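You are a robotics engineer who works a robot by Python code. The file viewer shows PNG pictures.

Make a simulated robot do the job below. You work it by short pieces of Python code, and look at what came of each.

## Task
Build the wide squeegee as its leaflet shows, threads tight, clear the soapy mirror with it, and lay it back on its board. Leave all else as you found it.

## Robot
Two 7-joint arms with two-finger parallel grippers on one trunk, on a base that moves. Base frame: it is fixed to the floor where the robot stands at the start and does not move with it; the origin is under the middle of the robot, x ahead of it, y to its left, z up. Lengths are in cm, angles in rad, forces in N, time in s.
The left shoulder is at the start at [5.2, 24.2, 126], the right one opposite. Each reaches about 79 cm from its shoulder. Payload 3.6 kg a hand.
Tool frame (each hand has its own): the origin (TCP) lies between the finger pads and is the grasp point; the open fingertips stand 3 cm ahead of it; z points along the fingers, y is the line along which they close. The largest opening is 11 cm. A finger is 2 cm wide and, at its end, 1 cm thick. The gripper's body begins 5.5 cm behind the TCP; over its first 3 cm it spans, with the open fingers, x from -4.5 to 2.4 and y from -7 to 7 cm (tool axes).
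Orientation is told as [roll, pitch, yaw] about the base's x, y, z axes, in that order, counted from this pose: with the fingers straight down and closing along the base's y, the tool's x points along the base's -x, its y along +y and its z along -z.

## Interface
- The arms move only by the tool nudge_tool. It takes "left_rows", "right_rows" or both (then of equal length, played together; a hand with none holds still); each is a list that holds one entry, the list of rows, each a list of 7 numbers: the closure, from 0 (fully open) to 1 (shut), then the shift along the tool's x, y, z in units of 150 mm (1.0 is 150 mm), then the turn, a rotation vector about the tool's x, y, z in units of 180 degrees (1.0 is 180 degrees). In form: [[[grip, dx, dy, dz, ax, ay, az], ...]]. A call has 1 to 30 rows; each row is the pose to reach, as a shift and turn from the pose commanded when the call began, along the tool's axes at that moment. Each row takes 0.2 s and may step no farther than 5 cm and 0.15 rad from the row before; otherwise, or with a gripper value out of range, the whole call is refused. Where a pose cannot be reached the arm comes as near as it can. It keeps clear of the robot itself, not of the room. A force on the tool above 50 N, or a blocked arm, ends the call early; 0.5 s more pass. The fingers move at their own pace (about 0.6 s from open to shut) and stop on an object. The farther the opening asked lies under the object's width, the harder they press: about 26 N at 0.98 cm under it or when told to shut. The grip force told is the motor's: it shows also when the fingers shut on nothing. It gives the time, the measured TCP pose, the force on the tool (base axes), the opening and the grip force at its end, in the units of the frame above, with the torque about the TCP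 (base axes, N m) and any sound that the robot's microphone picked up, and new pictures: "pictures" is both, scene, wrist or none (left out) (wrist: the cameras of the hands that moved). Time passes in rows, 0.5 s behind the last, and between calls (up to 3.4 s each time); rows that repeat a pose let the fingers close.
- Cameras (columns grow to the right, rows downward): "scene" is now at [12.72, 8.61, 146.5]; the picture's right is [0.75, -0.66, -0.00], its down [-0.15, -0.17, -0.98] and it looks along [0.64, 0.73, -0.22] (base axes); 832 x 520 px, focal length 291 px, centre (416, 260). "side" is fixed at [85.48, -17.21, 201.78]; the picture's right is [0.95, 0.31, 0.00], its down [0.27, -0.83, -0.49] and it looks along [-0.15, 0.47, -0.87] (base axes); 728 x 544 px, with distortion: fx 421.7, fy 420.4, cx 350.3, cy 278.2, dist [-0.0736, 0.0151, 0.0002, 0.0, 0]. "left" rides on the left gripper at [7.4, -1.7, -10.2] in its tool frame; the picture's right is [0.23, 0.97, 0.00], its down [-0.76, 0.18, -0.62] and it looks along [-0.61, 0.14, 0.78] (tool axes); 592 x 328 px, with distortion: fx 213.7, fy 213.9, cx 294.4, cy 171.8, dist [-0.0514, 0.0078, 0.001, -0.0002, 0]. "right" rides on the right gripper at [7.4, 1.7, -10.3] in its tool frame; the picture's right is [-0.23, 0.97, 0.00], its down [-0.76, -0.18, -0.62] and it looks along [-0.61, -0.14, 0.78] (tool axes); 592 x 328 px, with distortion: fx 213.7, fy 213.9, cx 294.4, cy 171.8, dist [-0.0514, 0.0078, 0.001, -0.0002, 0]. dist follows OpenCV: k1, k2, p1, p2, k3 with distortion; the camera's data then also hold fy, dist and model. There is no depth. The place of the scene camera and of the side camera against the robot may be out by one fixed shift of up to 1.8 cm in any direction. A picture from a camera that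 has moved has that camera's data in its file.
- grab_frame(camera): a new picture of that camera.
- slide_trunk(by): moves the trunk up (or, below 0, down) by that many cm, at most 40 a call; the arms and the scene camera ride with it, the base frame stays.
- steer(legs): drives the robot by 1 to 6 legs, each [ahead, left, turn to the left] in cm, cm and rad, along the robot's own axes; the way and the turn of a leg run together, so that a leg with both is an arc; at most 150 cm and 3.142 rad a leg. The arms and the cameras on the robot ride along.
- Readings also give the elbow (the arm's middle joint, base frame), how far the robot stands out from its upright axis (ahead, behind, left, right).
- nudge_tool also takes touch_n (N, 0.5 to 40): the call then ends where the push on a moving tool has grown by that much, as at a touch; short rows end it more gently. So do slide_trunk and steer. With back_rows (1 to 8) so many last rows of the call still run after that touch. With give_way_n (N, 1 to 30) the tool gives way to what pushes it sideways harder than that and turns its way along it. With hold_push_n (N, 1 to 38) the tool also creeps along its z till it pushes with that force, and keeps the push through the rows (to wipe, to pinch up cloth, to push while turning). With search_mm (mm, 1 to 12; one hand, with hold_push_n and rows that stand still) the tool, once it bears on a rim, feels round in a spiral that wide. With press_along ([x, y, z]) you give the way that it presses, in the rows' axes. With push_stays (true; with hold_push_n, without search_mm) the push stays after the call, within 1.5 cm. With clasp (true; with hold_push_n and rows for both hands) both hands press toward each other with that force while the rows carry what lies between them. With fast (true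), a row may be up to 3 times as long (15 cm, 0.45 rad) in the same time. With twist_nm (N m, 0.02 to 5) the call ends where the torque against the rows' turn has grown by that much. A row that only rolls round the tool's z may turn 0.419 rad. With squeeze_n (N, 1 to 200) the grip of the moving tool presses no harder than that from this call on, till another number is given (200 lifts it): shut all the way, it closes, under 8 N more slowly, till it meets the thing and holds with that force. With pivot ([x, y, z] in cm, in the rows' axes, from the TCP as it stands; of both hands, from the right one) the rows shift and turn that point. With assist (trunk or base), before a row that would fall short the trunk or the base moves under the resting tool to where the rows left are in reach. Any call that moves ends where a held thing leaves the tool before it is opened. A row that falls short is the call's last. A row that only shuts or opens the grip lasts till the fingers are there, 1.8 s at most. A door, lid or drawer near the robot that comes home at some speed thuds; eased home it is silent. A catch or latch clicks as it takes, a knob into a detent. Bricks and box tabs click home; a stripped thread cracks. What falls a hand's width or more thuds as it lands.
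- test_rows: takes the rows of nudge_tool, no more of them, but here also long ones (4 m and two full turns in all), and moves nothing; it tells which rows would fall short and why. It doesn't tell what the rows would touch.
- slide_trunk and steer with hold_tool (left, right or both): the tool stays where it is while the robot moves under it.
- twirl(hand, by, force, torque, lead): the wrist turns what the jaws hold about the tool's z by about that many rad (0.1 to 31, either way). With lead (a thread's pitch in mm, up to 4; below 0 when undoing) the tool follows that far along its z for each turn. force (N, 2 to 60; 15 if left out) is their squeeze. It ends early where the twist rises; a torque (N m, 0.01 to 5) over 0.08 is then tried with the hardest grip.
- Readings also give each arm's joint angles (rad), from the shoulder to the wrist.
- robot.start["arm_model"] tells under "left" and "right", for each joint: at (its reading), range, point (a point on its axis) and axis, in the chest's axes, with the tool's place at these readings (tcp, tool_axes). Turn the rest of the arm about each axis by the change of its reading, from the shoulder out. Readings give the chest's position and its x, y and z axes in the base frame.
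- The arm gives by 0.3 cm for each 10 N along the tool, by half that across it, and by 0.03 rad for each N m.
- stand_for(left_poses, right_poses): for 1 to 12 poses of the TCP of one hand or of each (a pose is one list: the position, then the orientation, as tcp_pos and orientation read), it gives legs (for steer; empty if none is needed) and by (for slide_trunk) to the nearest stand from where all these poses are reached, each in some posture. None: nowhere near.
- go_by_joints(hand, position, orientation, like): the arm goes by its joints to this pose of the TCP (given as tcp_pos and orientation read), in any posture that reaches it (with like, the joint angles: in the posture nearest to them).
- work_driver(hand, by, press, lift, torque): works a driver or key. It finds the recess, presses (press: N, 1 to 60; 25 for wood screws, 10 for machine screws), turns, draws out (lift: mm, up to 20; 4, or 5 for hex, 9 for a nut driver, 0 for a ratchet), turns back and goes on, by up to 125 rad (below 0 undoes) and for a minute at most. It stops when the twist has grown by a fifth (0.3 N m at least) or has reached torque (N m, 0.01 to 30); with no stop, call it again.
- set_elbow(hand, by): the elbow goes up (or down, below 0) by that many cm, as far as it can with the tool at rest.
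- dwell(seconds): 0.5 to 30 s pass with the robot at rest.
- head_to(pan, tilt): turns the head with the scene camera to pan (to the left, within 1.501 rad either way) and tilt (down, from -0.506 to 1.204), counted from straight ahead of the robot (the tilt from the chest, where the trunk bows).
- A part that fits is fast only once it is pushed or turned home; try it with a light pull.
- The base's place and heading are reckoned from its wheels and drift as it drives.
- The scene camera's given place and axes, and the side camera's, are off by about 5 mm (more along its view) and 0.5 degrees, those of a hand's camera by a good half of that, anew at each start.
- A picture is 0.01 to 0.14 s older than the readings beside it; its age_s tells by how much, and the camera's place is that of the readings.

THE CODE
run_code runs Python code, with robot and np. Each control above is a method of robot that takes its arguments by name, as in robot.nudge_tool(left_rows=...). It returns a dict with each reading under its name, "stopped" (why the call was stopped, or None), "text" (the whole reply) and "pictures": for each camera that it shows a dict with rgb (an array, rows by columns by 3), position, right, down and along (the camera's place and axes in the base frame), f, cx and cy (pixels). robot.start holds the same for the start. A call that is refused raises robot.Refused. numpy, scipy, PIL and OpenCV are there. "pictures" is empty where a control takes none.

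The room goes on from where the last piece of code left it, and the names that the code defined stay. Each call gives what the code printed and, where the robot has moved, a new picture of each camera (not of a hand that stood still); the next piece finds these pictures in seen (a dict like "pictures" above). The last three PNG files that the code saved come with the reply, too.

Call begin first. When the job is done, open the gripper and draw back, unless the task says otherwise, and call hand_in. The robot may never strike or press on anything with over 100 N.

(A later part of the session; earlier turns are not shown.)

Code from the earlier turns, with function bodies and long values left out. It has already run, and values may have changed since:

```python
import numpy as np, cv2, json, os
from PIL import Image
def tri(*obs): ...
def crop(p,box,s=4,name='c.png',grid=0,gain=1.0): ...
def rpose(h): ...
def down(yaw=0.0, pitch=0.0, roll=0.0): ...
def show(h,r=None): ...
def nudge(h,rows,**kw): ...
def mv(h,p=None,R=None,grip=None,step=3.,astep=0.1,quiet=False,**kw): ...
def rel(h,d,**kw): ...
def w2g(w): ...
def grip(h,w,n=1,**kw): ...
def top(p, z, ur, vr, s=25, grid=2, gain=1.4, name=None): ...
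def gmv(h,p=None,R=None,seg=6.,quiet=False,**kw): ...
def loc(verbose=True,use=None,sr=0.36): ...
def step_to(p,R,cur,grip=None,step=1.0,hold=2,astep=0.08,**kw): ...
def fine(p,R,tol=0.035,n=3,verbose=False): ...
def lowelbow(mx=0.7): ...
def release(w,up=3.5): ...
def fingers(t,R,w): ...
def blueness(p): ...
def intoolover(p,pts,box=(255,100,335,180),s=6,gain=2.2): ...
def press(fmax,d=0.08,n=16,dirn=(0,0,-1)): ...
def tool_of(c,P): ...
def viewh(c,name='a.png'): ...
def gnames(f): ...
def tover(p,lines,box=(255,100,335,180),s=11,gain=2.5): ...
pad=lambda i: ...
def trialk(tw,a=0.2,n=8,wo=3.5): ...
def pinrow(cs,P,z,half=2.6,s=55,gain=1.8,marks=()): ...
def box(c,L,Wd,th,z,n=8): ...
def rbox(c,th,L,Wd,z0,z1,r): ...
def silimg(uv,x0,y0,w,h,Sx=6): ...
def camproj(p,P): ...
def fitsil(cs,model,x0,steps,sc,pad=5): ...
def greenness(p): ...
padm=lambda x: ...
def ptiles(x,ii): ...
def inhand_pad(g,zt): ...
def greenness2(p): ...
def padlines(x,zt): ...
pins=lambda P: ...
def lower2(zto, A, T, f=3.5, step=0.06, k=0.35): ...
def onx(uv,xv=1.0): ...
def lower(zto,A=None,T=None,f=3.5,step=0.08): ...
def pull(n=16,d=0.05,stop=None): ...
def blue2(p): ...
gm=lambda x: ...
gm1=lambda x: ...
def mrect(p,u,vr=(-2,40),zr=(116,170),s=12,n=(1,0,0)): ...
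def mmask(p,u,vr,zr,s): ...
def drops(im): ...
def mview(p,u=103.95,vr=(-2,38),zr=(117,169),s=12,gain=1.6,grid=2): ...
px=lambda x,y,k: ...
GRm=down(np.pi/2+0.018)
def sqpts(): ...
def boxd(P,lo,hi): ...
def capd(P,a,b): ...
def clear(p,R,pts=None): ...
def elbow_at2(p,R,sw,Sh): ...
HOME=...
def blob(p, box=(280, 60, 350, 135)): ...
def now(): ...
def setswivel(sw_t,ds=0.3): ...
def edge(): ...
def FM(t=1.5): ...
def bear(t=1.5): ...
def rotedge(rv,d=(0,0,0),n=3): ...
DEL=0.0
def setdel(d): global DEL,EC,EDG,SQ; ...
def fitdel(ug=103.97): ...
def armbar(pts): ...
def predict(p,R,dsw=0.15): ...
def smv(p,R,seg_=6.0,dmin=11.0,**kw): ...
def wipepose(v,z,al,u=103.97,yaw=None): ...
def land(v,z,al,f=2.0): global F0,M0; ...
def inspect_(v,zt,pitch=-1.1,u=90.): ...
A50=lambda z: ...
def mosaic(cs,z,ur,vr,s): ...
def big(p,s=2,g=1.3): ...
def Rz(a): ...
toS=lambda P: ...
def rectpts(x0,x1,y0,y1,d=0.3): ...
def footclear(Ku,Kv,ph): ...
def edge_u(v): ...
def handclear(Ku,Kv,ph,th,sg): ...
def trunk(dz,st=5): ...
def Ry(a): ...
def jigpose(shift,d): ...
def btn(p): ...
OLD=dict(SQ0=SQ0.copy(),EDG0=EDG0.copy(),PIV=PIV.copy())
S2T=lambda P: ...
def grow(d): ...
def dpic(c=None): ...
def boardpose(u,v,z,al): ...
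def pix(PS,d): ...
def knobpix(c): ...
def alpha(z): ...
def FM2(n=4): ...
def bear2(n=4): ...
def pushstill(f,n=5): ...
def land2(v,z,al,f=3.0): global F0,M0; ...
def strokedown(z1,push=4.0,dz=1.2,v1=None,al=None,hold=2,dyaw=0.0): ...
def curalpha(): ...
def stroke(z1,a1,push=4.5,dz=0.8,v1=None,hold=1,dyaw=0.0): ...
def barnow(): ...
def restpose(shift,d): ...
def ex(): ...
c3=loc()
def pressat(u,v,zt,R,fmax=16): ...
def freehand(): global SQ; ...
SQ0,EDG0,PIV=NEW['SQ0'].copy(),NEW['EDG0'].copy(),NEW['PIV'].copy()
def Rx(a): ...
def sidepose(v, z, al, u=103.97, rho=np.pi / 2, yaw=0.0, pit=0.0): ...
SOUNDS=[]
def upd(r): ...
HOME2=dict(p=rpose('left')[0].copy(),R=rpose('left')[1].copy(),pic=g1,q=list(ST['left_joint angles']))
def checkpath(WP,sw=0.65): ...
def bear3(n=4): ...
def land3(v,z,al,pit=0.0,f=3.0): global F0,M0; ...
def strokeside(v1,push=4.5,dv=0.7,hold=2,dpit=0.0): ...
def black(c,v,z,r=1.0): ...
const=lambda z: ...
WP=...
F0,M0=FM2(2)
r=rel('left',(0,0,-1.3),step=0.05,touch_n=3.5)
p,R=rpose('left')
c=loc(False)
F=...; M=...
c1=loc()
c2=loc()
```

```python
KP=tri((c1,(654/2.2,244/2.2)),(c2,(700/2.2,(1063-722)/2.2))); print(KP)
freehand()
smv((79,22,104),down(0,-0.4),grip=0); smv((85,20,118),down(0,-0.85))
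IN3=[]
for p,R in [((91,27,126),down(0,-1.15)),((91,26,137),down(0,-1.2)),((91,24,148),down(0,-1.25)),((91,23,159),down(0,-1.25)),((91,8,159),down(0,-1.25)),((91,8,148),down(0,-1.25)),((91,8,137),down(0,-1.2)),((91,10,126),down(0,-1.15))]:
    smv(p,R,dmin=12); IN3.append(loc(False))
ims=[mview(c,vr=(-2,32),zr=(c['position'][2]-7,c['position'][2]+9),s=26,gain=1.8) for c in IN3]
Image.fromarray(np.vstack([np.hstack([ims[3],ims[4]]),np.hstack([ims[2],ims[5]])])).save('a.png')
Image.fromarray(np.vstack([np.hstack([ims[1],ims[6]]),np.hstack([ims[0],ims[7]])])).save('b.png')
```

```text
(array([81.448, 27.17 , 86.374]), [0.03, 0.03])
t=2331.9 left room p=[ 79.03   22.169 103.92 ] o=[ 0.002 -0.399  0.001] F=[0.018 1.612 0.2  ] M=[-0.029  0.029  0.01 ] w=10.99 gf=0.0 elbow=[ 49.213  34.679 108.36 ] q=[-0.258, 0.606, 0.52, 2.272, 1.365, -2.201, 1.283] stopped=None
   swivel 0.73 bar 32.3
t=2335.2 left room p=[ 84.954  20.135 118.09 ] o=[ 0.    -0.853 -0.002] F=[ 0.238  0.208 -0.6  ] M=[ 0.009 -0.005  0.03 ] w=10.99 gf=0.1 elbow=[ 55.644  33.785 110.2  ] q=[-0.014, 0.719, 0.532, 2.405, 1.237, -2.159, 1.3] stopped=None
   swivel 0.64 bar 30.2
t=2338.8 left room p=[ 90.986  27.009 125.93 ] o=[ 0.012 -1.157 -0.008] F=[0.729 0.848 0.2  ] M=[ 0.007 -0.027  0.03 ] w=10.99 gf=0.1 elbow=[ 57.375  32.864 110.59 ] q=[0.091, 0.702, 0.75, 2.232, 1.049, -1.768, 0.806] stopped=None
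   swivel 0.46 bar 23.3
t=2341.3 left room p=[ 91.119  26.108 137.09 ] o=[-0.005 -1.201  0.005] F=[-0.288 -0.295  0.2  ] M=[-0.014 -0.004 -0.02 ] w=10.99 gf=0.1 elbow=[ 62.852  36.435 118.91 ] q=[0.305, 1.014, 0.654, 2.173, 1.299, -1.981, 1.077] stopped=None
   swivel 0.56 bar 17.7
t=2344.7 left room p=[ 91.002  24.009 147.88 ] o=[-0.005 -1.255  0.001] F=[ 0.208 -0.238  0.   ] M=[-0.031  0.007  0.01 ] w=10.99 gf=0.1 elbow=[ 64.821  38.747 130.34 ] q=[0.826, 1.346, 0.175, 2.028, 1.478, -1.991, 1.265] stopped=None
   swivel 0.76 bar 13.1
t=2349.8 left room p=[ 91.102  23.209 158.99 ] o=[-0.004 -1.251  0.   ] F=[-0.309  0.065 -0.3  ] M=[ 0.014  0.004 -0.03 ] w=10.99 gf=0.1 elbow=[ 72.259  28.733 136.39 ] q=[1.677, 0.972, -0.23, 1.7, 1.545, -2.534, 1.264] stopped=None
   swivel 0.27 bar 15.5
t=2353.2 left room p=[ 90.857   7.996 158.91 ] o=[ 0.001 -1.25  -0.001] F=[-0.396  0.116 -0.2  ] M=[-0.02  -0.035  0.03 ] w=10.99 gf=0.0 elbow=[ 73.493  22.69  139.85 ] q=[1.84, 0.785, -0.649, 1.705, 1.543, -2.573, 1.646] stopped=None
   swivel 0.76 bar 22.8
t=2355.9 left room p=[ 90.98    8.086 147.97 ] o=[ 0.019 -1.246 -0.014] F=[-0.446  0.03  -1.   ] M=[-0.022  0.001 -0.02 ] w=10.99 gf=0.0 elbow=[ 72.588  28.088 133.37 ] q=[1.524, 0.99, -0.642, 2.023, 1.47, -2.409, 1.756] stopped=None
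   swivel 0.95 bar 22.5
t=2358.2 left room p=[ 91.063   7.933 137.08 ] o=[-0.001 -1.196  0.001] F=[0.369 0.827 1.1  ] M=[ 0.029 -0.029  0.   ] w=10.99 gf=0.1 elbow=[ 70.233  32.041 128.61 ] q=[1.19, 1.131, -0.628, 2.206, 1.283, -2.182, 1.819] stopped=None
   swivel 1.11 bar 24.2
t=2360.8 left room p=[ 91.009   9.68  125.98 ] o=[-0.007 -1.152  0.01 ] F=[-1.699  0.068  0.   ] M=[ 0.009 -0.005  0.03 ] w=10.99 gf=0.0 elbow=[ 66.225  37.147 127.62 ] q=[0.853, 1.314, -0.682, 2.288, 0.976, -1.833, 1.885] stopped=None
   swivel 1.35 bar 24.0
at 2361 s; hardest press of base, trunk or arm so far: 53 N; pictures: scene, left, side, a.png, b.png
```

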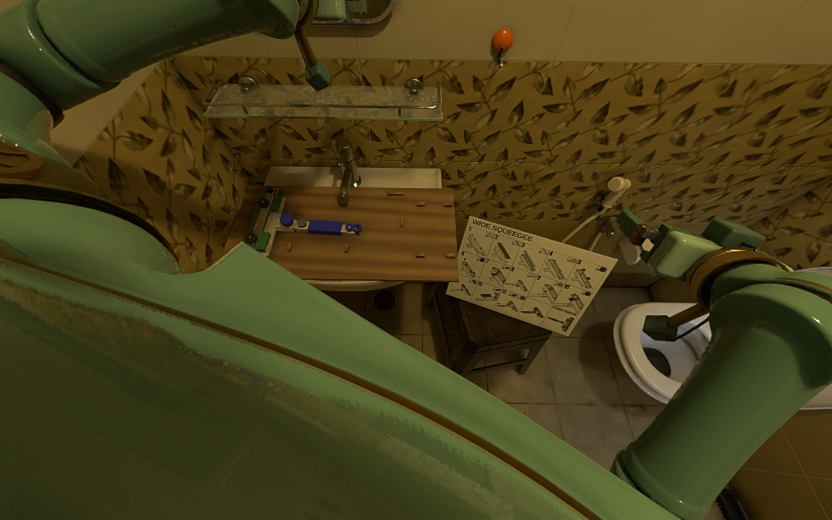

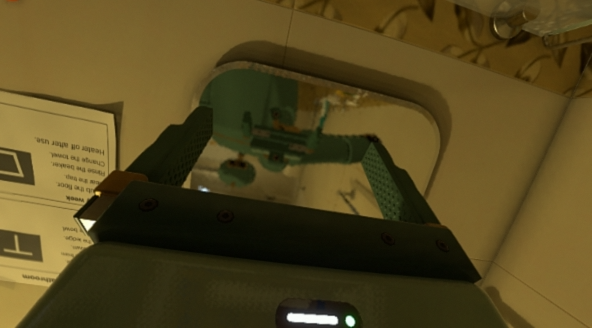

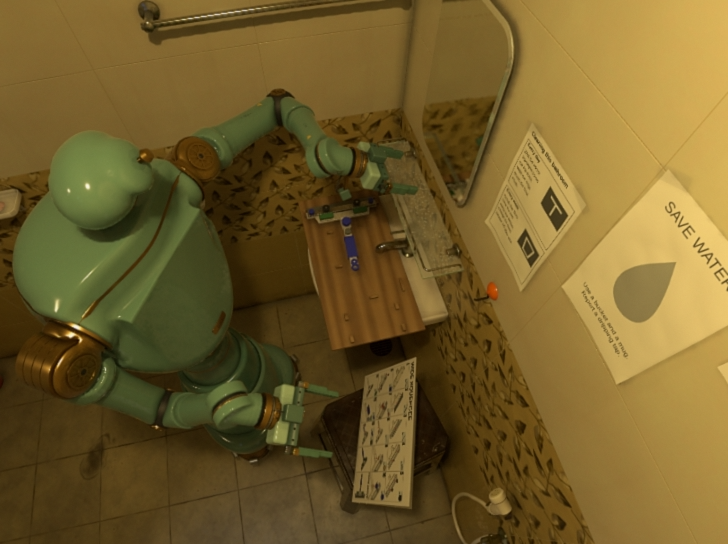

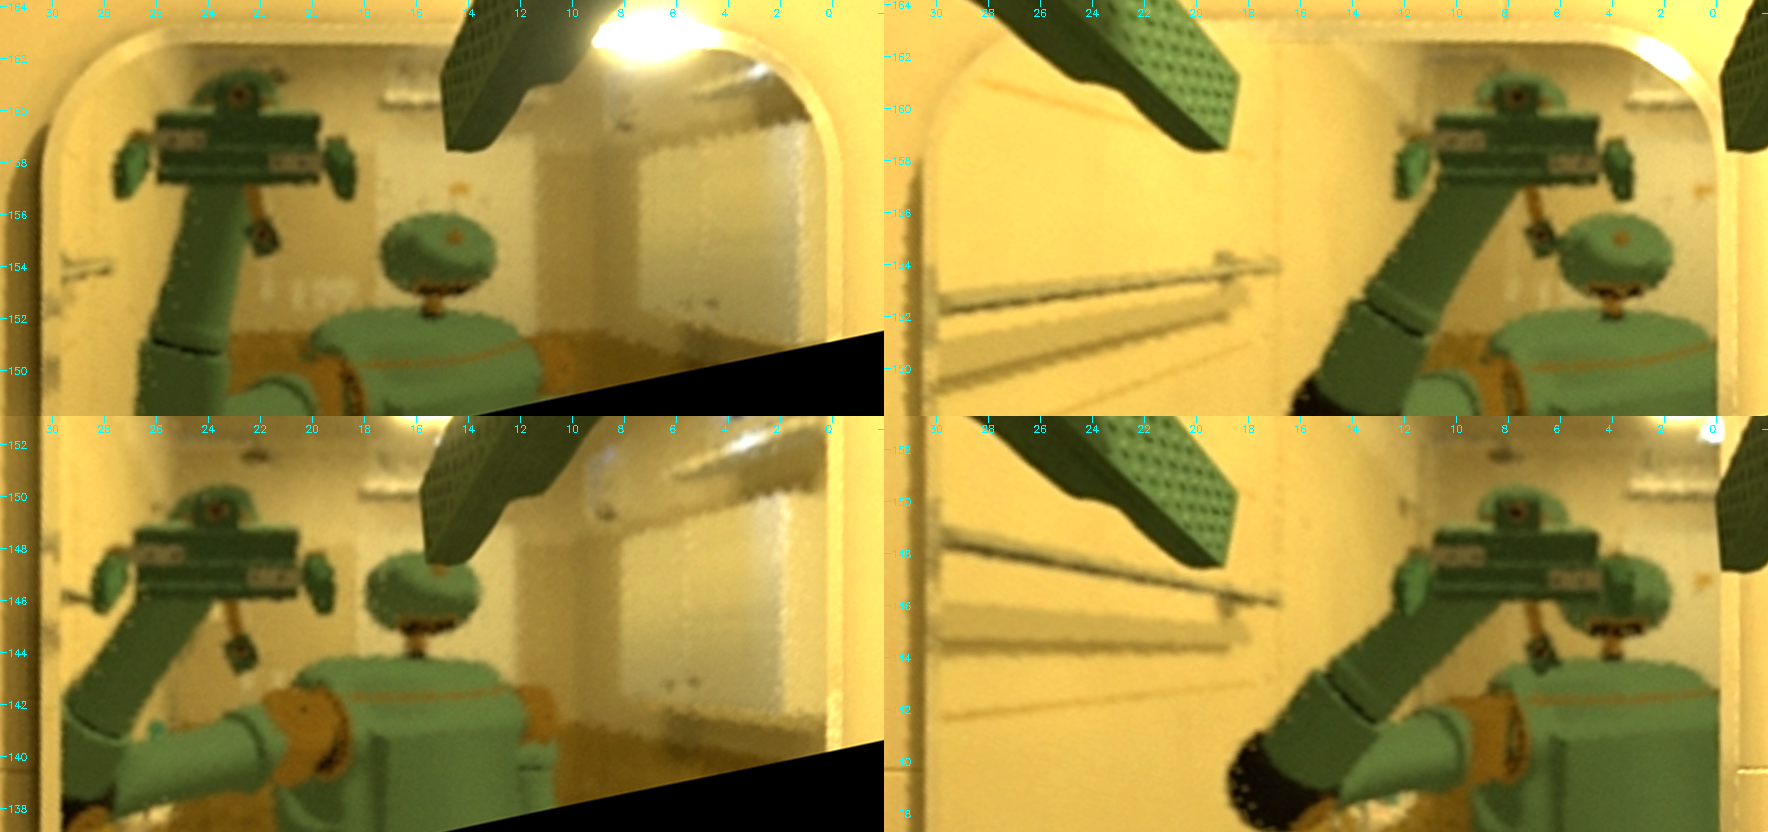

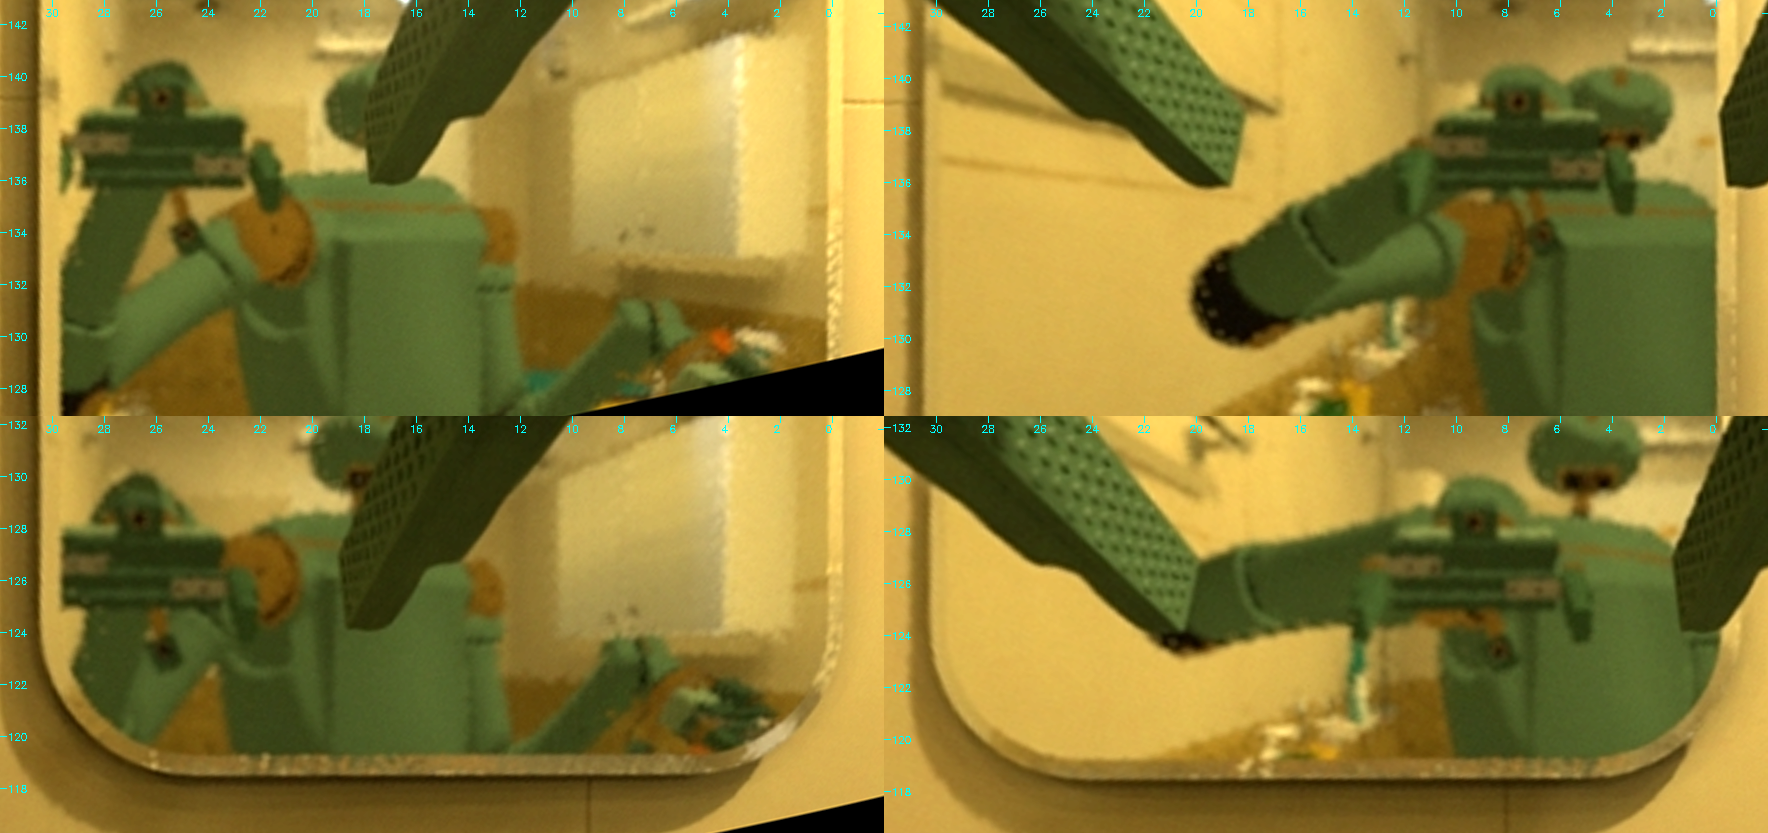

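```python
lowelbow(0.8)
smv((83,15,118),down(0,-0.8)); smv((78,22,104),down(0,-0.3)); smv((79,26,95),down(0.8,0))
gmv('left',(81.5,27.5,92),GRm,grip=w2g(4.3))
c=fine((81.5,27.5,88.8),GRm,tol=0.08,n=2)
step_to(np.array([81.5,27.5,86.4]),GRm,c['tcp'],step=0.25,touch_n=5); show('left')
g0=loc(); print(knobpix(g0),knobpix(HOME['pic']))
Image.fromarray(np.vstack([crop(x,(200,40,400,200),4,None,gain=2.0,grid=20) for x in (HOME['pic'],g0)])).save('a.png')
```

```text
t=2366.6 left room p=[ 82.974  14.956 118.12 ] o=[ 0.008 -0.801 -0.003] F=[-0.747  0.901 -0.7  ] M=[-0.014 -0.004  0.01 ] w=10.99 gf=0.0 elbow=[ 58.454  31.501 110.33 ] q=[0.136, 0.723, 0.293, 2.466, 1.356, -2.454, 1.628] stopped=None
   swivel 0.65 bar 32.4
t=2370.1 left room p=[ 78.003  21.901 103.98 ] o=[ 0.001 -0.293  0.006] F=[ 0.396 -0.116  0.4  ] M=[ 0.017 -0.01   0.   ] w=10.99 gf=0.1 elbow=[ 50.51   34.024 108.17 ] q=[-0.206, 0.618, 0.515, 2.257, 1.576, -2.428, 1.447] stopped=None
   swivel 0.71 bar 32.4
t=2373.1 left room p=[79.077 25.989 95.03 ] o=[-0.001 -0.003  0.794] F=[ 0.339  0.381 -1.1  ] M=[0.019 0.012 0.03 ] w=10.99 gf=0.1 elbow=[ 51.456  32.414 107.41 ] q=[-0.127, 0.59, 0.468, 1.843, 1.546, -2.398, 1.998] stopped=None
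   swivel 0.69 bar 32.4
t=2375.4 left room p=[81.473 27.506 91.95 ] o=[-0.005 -0.003  1.592] F=[ 0.425  0.33  -0.9  ] M=[-0.024 -0.021  0.03 ] w=7.88 gf=0.6 elbow=[ 52.932  29.475 106.25 ] q=[-0.019, 0.515, 0.501, 1.66, 1.333, -2.297, 2.552] stopped=None
fine [81.49  27.496 88.77 ] [0.004 0.003 1.59 ] err [0.01  0.004 0.03 ] [ 0.003 -0.004 -0.001]
t=2380.7 left room p=[81.465 27.453 86.36 ] o=[-0.003 -0.008  1.591] F=[-0.324 -0.158  0.   ] M=[0.005 0.009 0.   ] w=4.29 gf=0.1 elbow=[ 52.476  28.676 105.92 ] q=[-0.016, 0.485, 0.445, 1.504, 1.134, -2.025, 2.36] stopped=None
loc (reading only) [81.465 27.453 86.36 ] [-0.003 -0.008  1.591]
[294.5, 156.0, 1827] [294.6, 155.3, 1901]
at 2381 s; hardest press of base, trunk or arm so far: 53 N; pictures: scene, left, side, a.png
```

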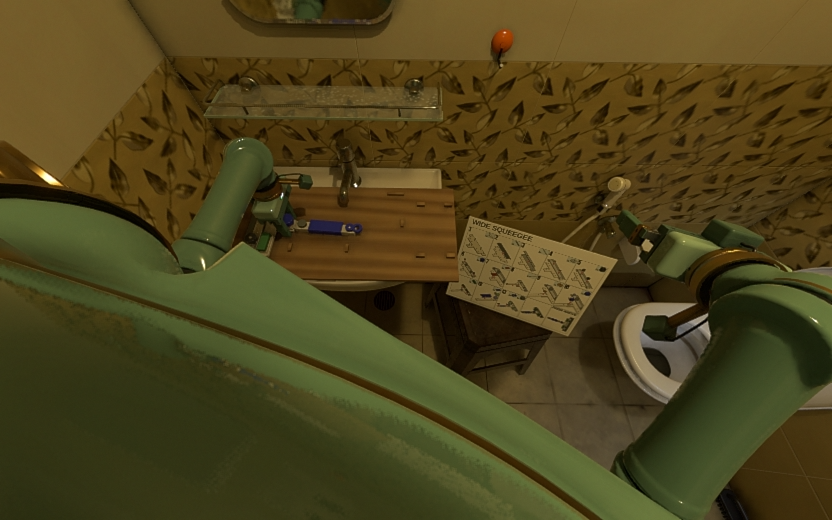

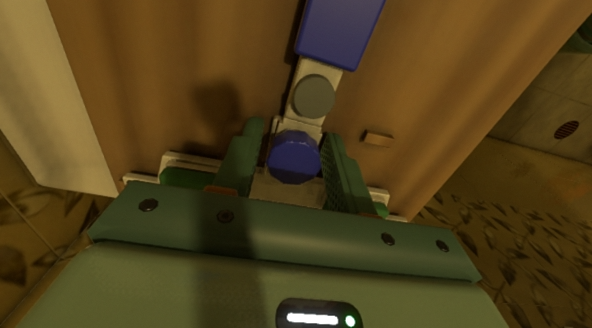

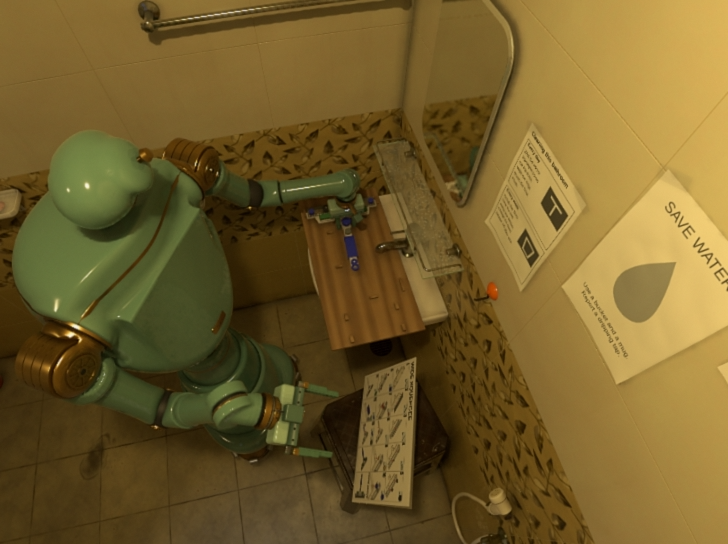

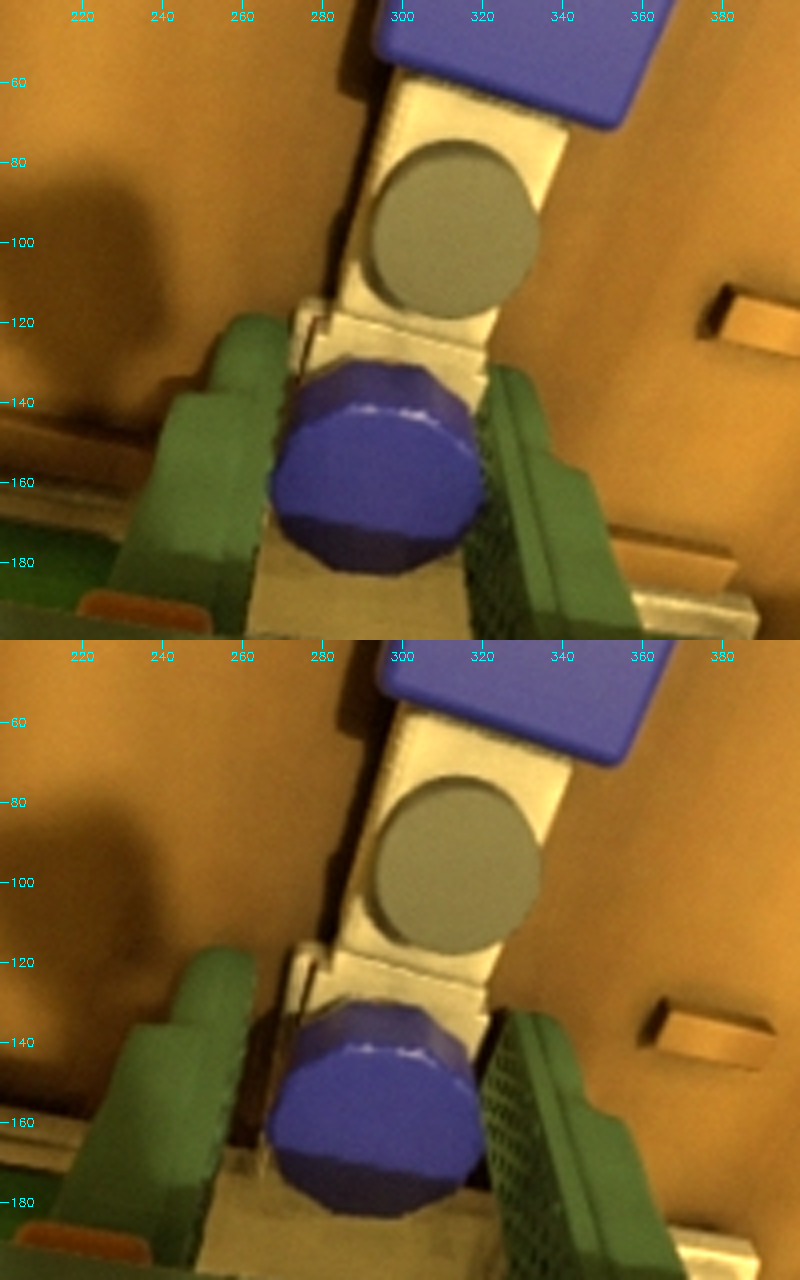

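```python
grip('left',0,squeeze_n=8); grip('left',0,squeeze_n=200)
rel('left',(0,0,1.0),step=0.15)
SQ0,EDG0,PIV=OLD['SQ0'].copy(),OLD['EDG0'].copy(),OLD['PIV'].copy(); setdel(0.024)
p,R=jigpose((0.0,-0.02,1.2),DEL); mv('left',p,R,step=0.3,quiet=True)
p,R=jigpose((0.0,-0.02,0.75),DEL); c=fine(p,R,tol=0.04,n=3)
F0,M0=FM2(2)
r=rel('left',(0,0,-1.0),step=0.05,touch_n=3.5)
F,M=FM2(2); p,R=rpose('left'); print('dF',(F-F0).round(1),'dM',(M-M0).round(2),'pivot lift',(p+R@PIV-HOME['p']-HOME['R']@PIV).round(2))
c=loc(); Image.fromarray(np.vstack([crop(x,(100,30,440,240),4,None,gain=2.0,grid=20) for x in (HOME['pic'],c)])).save('a.png')
```

```text
t=2381.9 left room p=[81.538 27.48  86.35 ] o=[-0.001 -0.008  1.591] F=[ 0.057 -0.497  0.3  ] M=[ 0.014  0.004 -0.02 ] w=3.18 gf=7.2 elbow=[ 52.361  28.836 105.85 ] q=[-0.014, 0.487, 0.445, 1.501, 1.136, -2.026, 2.358] stopped=None
t=2382.4 left room p=[81.561 27.478 86.35 ] o=[-0.001 -0.008  1.591] F=[-0.187 -0.122  0.1  ] M=[-0.007 -0.031  0.01 ] w=3.13 gf=25.5 elbow=[ 52.361  28.836 105.85 ] q=[-0.014, 0.487, 0.445, 1.501, 1.136, -2.026, 2.358] stopped=None
t=2384.1 left room p=[81.434 27.46  87.47 ] o=[-0.001 -0.004  1.593] F=[ 0.842 -0.146 -3.2  ] M=[-0.091 -0.016  0.   ] w=3.13 gf=25.7 elbow=[ 52.586  29.121 106.04 ] q=[-0.017, 0.489, 0.459, 1.536, 1.169, -2.077, 2.391] stopped=None
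fine [81.739 29.147 86.9  ] [-0.009  0.015  1.591] err [-0.06   0.106 -0.141] [-0.005  0.003  0.002]
t=2392.7 left room p=[81.856 29.287 86.07 ] o=[-0.007  0.024  1.594] F=[-0.122  0.187 -3.8  ] M=[-0.099 -0.011  0.02 ] w=3.13 gf=25.5 elbow=[ 52.679  29.577 105.95 ] q=[-0.023, 0.506, 0.485, 1.454, 1.155, -1.981, 2.285] stopped=stopped in row 16 (left hand): the force on the tool changed by as much as was asked; the commanded pose now lies on the row's line, as far along as the tool got
   >> stopped in row 16 (left hand): the force on the tool changed by as much as was asked; the commanded pose now lies on the row's line, as far along as the tool got
dF [-0.7  0.   0.6] dM [-0.   -0.03  0.  ] pivot lift [ 0.02 -0.04  0.13]
loc (reading only) [81.686 29.236 86.14 ] [-0.009  0.022  1.595]
at 2394 s; hardest press of base, trunk or arm so far: 53 N; pictures: scene, left, side, a.png
```

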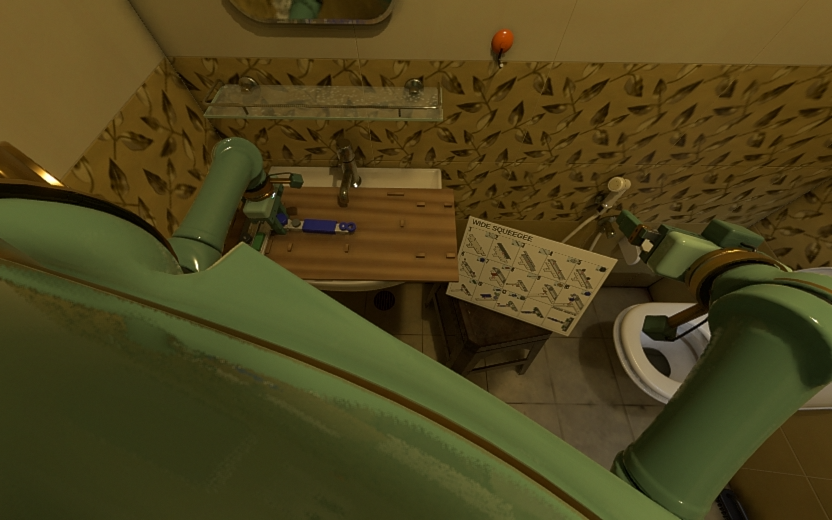

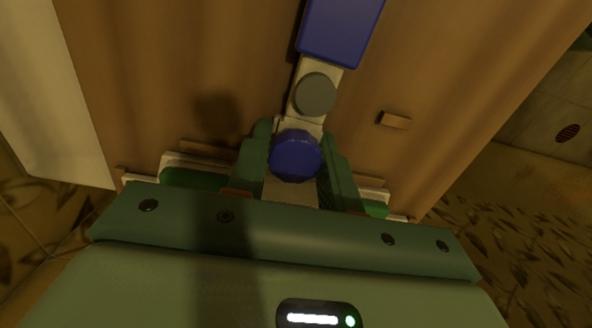

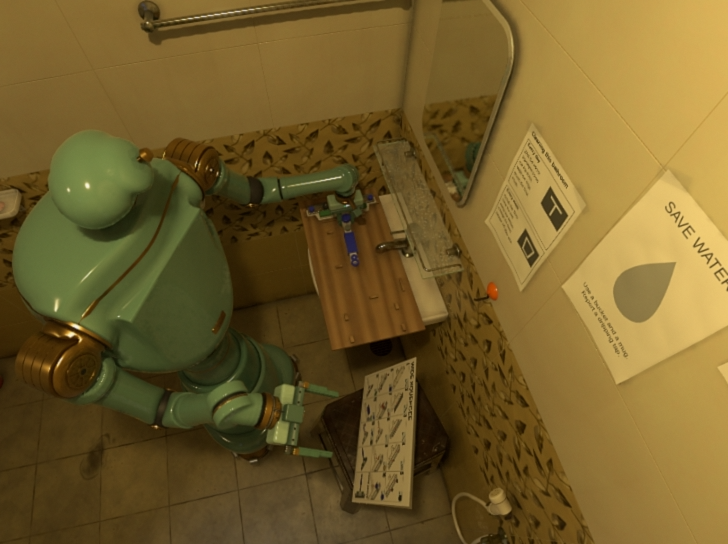

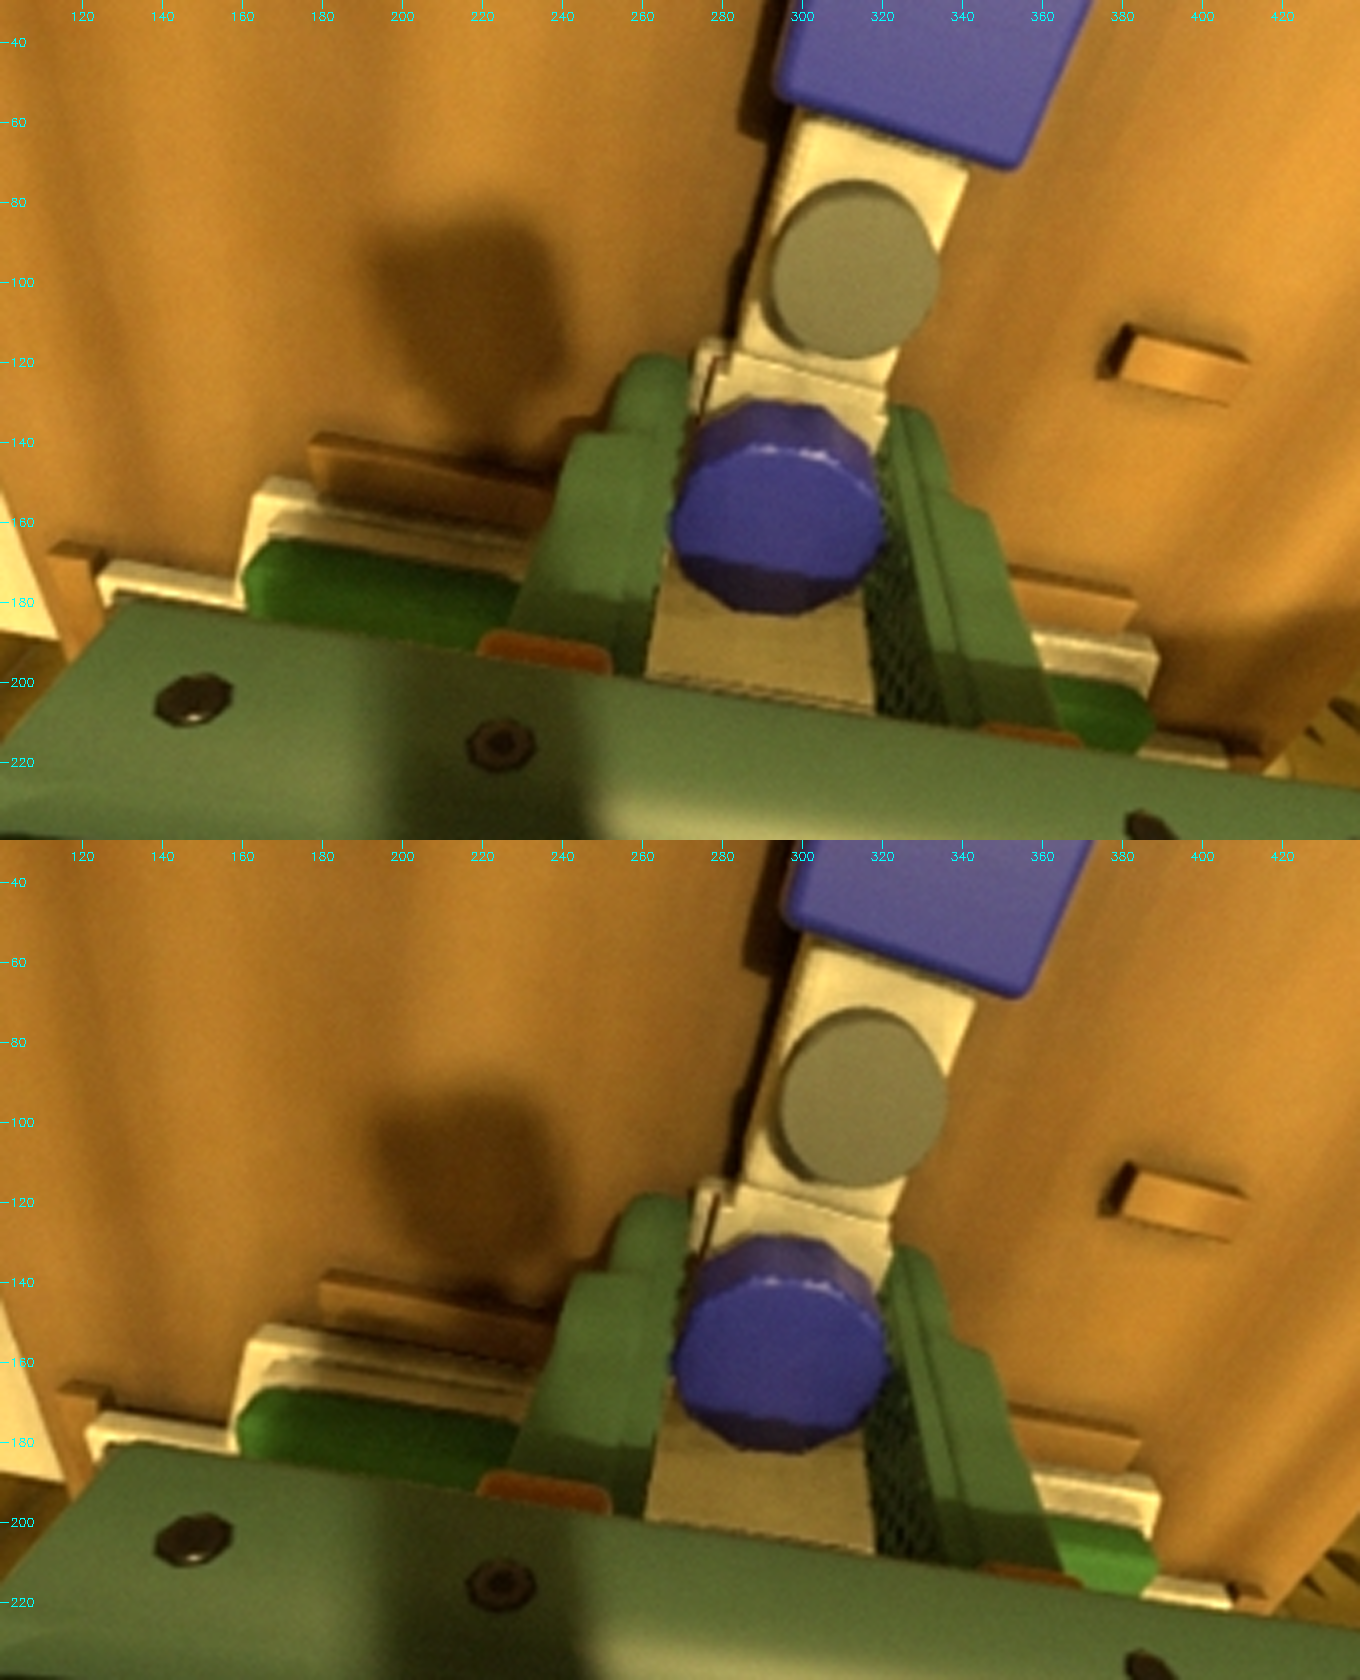

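```python
for i in range(6):
    rel('left',(0,0,-0.06),step=0.03,quiet=True); F,M=FM2(2); p,R=rpose('left'); print((p+R@PIV-HOME['p']-HOME['R']@PIV).round(2),F.round(1),(M-M0).round(2))
    if F[2]>-0.8: break
c=loc(); Image.fromarray(np.vstack([crop(x,(100,100,440,240),4,None,gain=2.0,grid=20) for x in (HOME['pic'],c)])).save('a.png')
```

```text
[ 0.02 -0.05  0.08] [-0.8 -0.8 -2.7] [-0.   -0.01  0.  ]
[ 0.14 -0.05  0.02] [-1.3 -0.3 -2.4] [-0.03 -0.05  0.05]
[ 0.14 -0.05  0.02] [-1.5 -0.5 -2.6] [-0.07 -0.02  0.01]
[ 0.06 -0.18  0.04] [-0.3 -0.4 -0.3] [-0.12  0.18  0.04]
loc (reading only) [81.75  29.106 86.05 ] [-0.003  0.026  1.595]
at 2400 s; hardest press of base, trunk or arm so far: 53 N; pictures: scene, side, a.png
```

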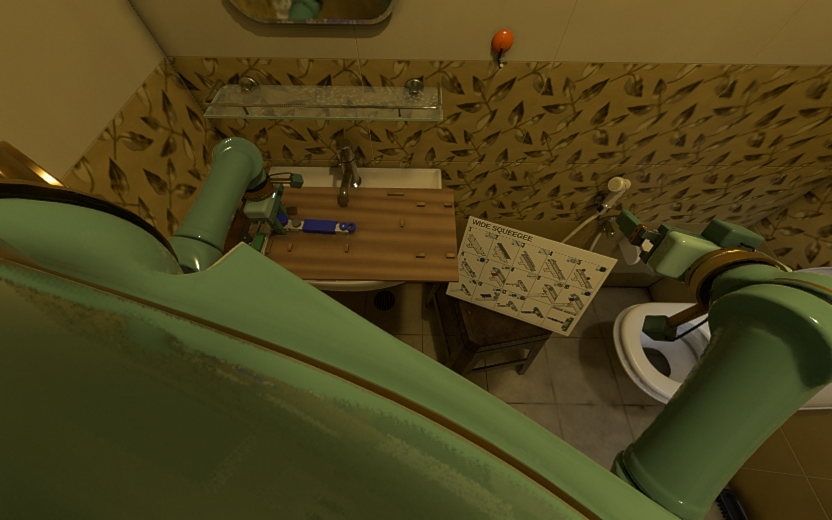

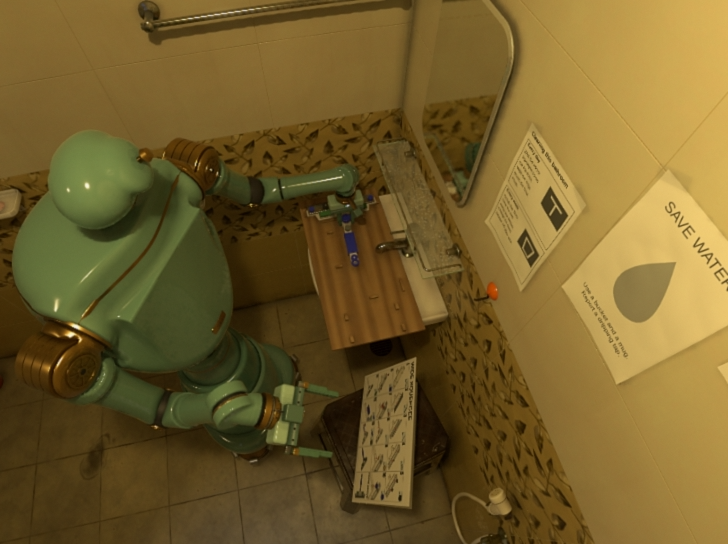

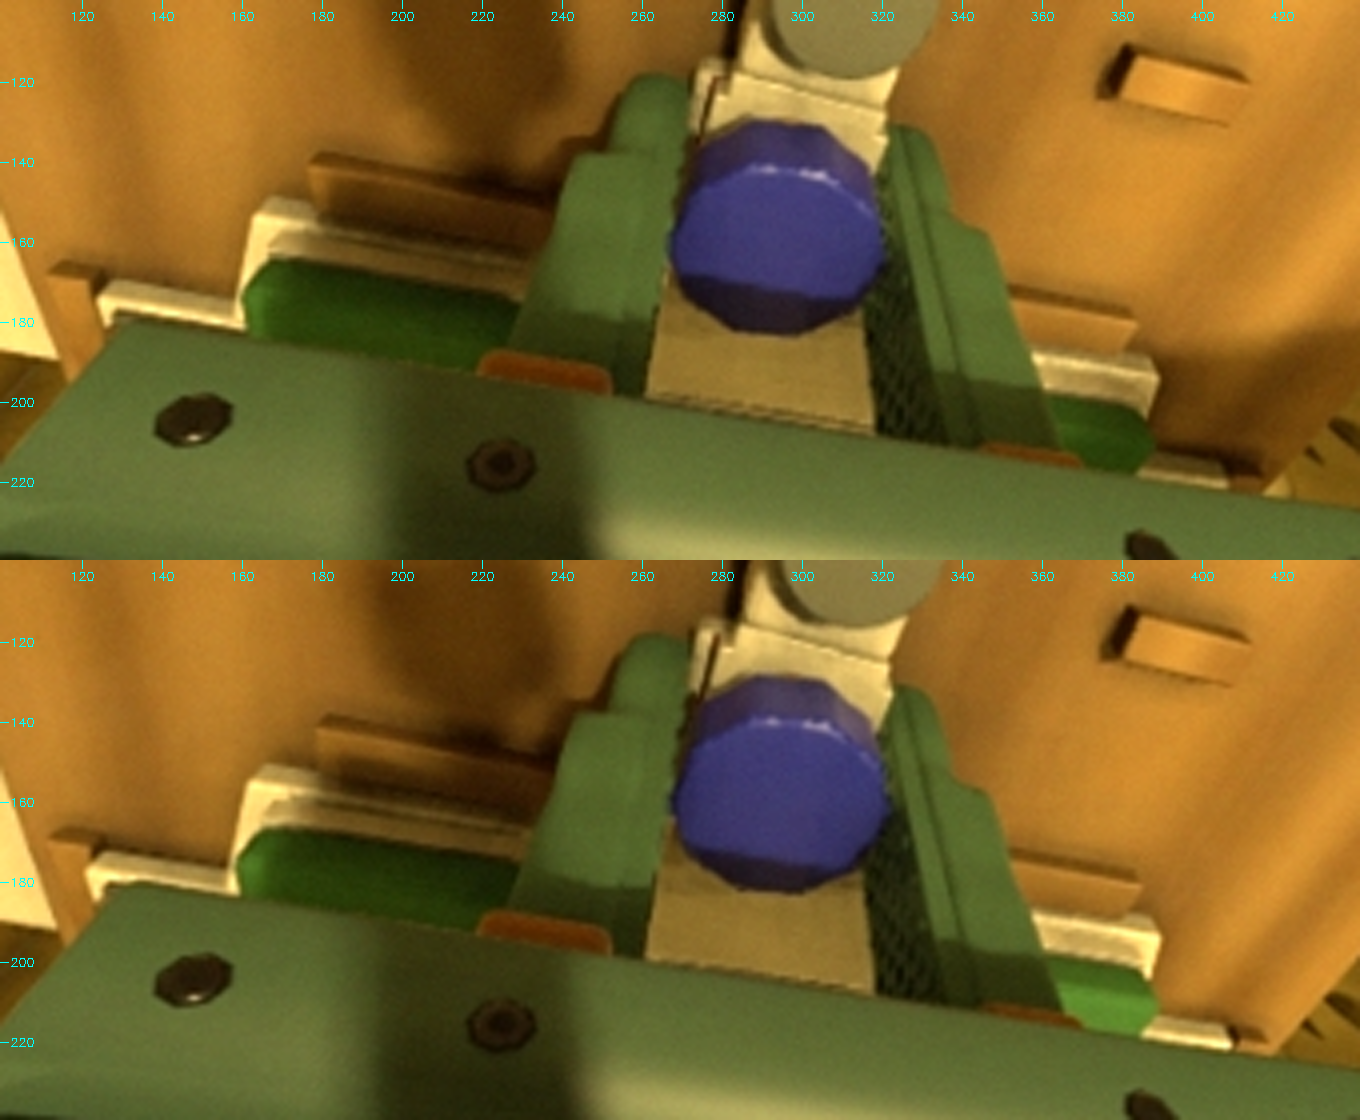

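```python
grip('left',0,squeeze_n=4)
release(4.4,up=6)
gmv('left',(81,33,93),GRm,grip=0); f1=loc()
gmv('left',(78,26,94),down(0.0)); f2=loc()
gmv('left',(83,24,94),down(0.0)); f3=loc(); print(SOUNDS)
Image.fromarray(np.hstack([top(p,85.3,(67,96),(28,41),s=30,grid=1,gain=1.7) for p in (f1,f2,f3)])).save('a.png')
Image.fromarray(np.vstack([top(p,85.1,(76,88),(8,32),s=36,grid=1,gain=1.7) for p in (c3,f3)])).save('b.png')
```

```text
t=2400.6 left room p=[81.915 29.23  86.   ] o=[-0.005  0.02   1.598] F=[-1.648  0.154 -2.9  ] M=[0.028 0.088 0.   ] w=3.16 gf=6.1 elbow=[ 52.592  29.349 106.16 ] q=[-0.017, 0.506, 0.48, 1.445, 1.15, -1.976, 2.285] stopped=None
t=2405.1 left room p=[81.004 33.136 93.12 ] o=[ 0.002 -0.001  1.583] F=[ 0.77   0.128 -0.1  ] M=[ 0.017 -0.01  -0.01 ] w=10.98 gf=0.1 elbow=[ 52.555  32.431 107.9  ] q=[-0.089, 0.593, 0.611, 1.606, 1.403, -2.271, 2.438] stopped=None
loc [80.918 33.087 93.08 ] [ 0.003 -0.001  1.583] corr [-0.09 -0.05 -0.04] n 2 med 0.17
t=2408.8 left room p=[78.101 26.005 93.93 ] o=[-0.003  0.003  0.005] F=[ 0.295 -0.288 -0.5  ] M=[ 0.019  0.012 -0.03 ] w=10.98 gf=0.2 elbow=[ 50.442  33.611 108.25 ] q=[-0.188, 0.618, 0.435, 1.85, 1.511, -2.285, 1.178] stopped=None
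loc [77.967 25.932 93.903] [-0.003  0.004  0.005] corr [-0.13 -0.07 -0.03] n 2 med 0.98
t=2409.7 left room p=[82.874 23.904 94.12 ] o=[ 0.002  0.004 -0.005] F=[0.922 0.387 0.3  ] M=[-0.005 -0.009 -0.01 ] w=10.98 gf=0.0 elbow=[ 55.441  31.818 108.44 ] q=[0.019, 0.654, 0.307, 1.677, 1.484, -2.286, 1.166] stopped=None
loc (reading only) [82.874 23.904 94.12 ] [ 0.002  0.004 -0.005]
[]
at 2410 s; hardest press of base, trunk or arm so far: 53 N; pictures: scene, left, side, a.png, b.png
```

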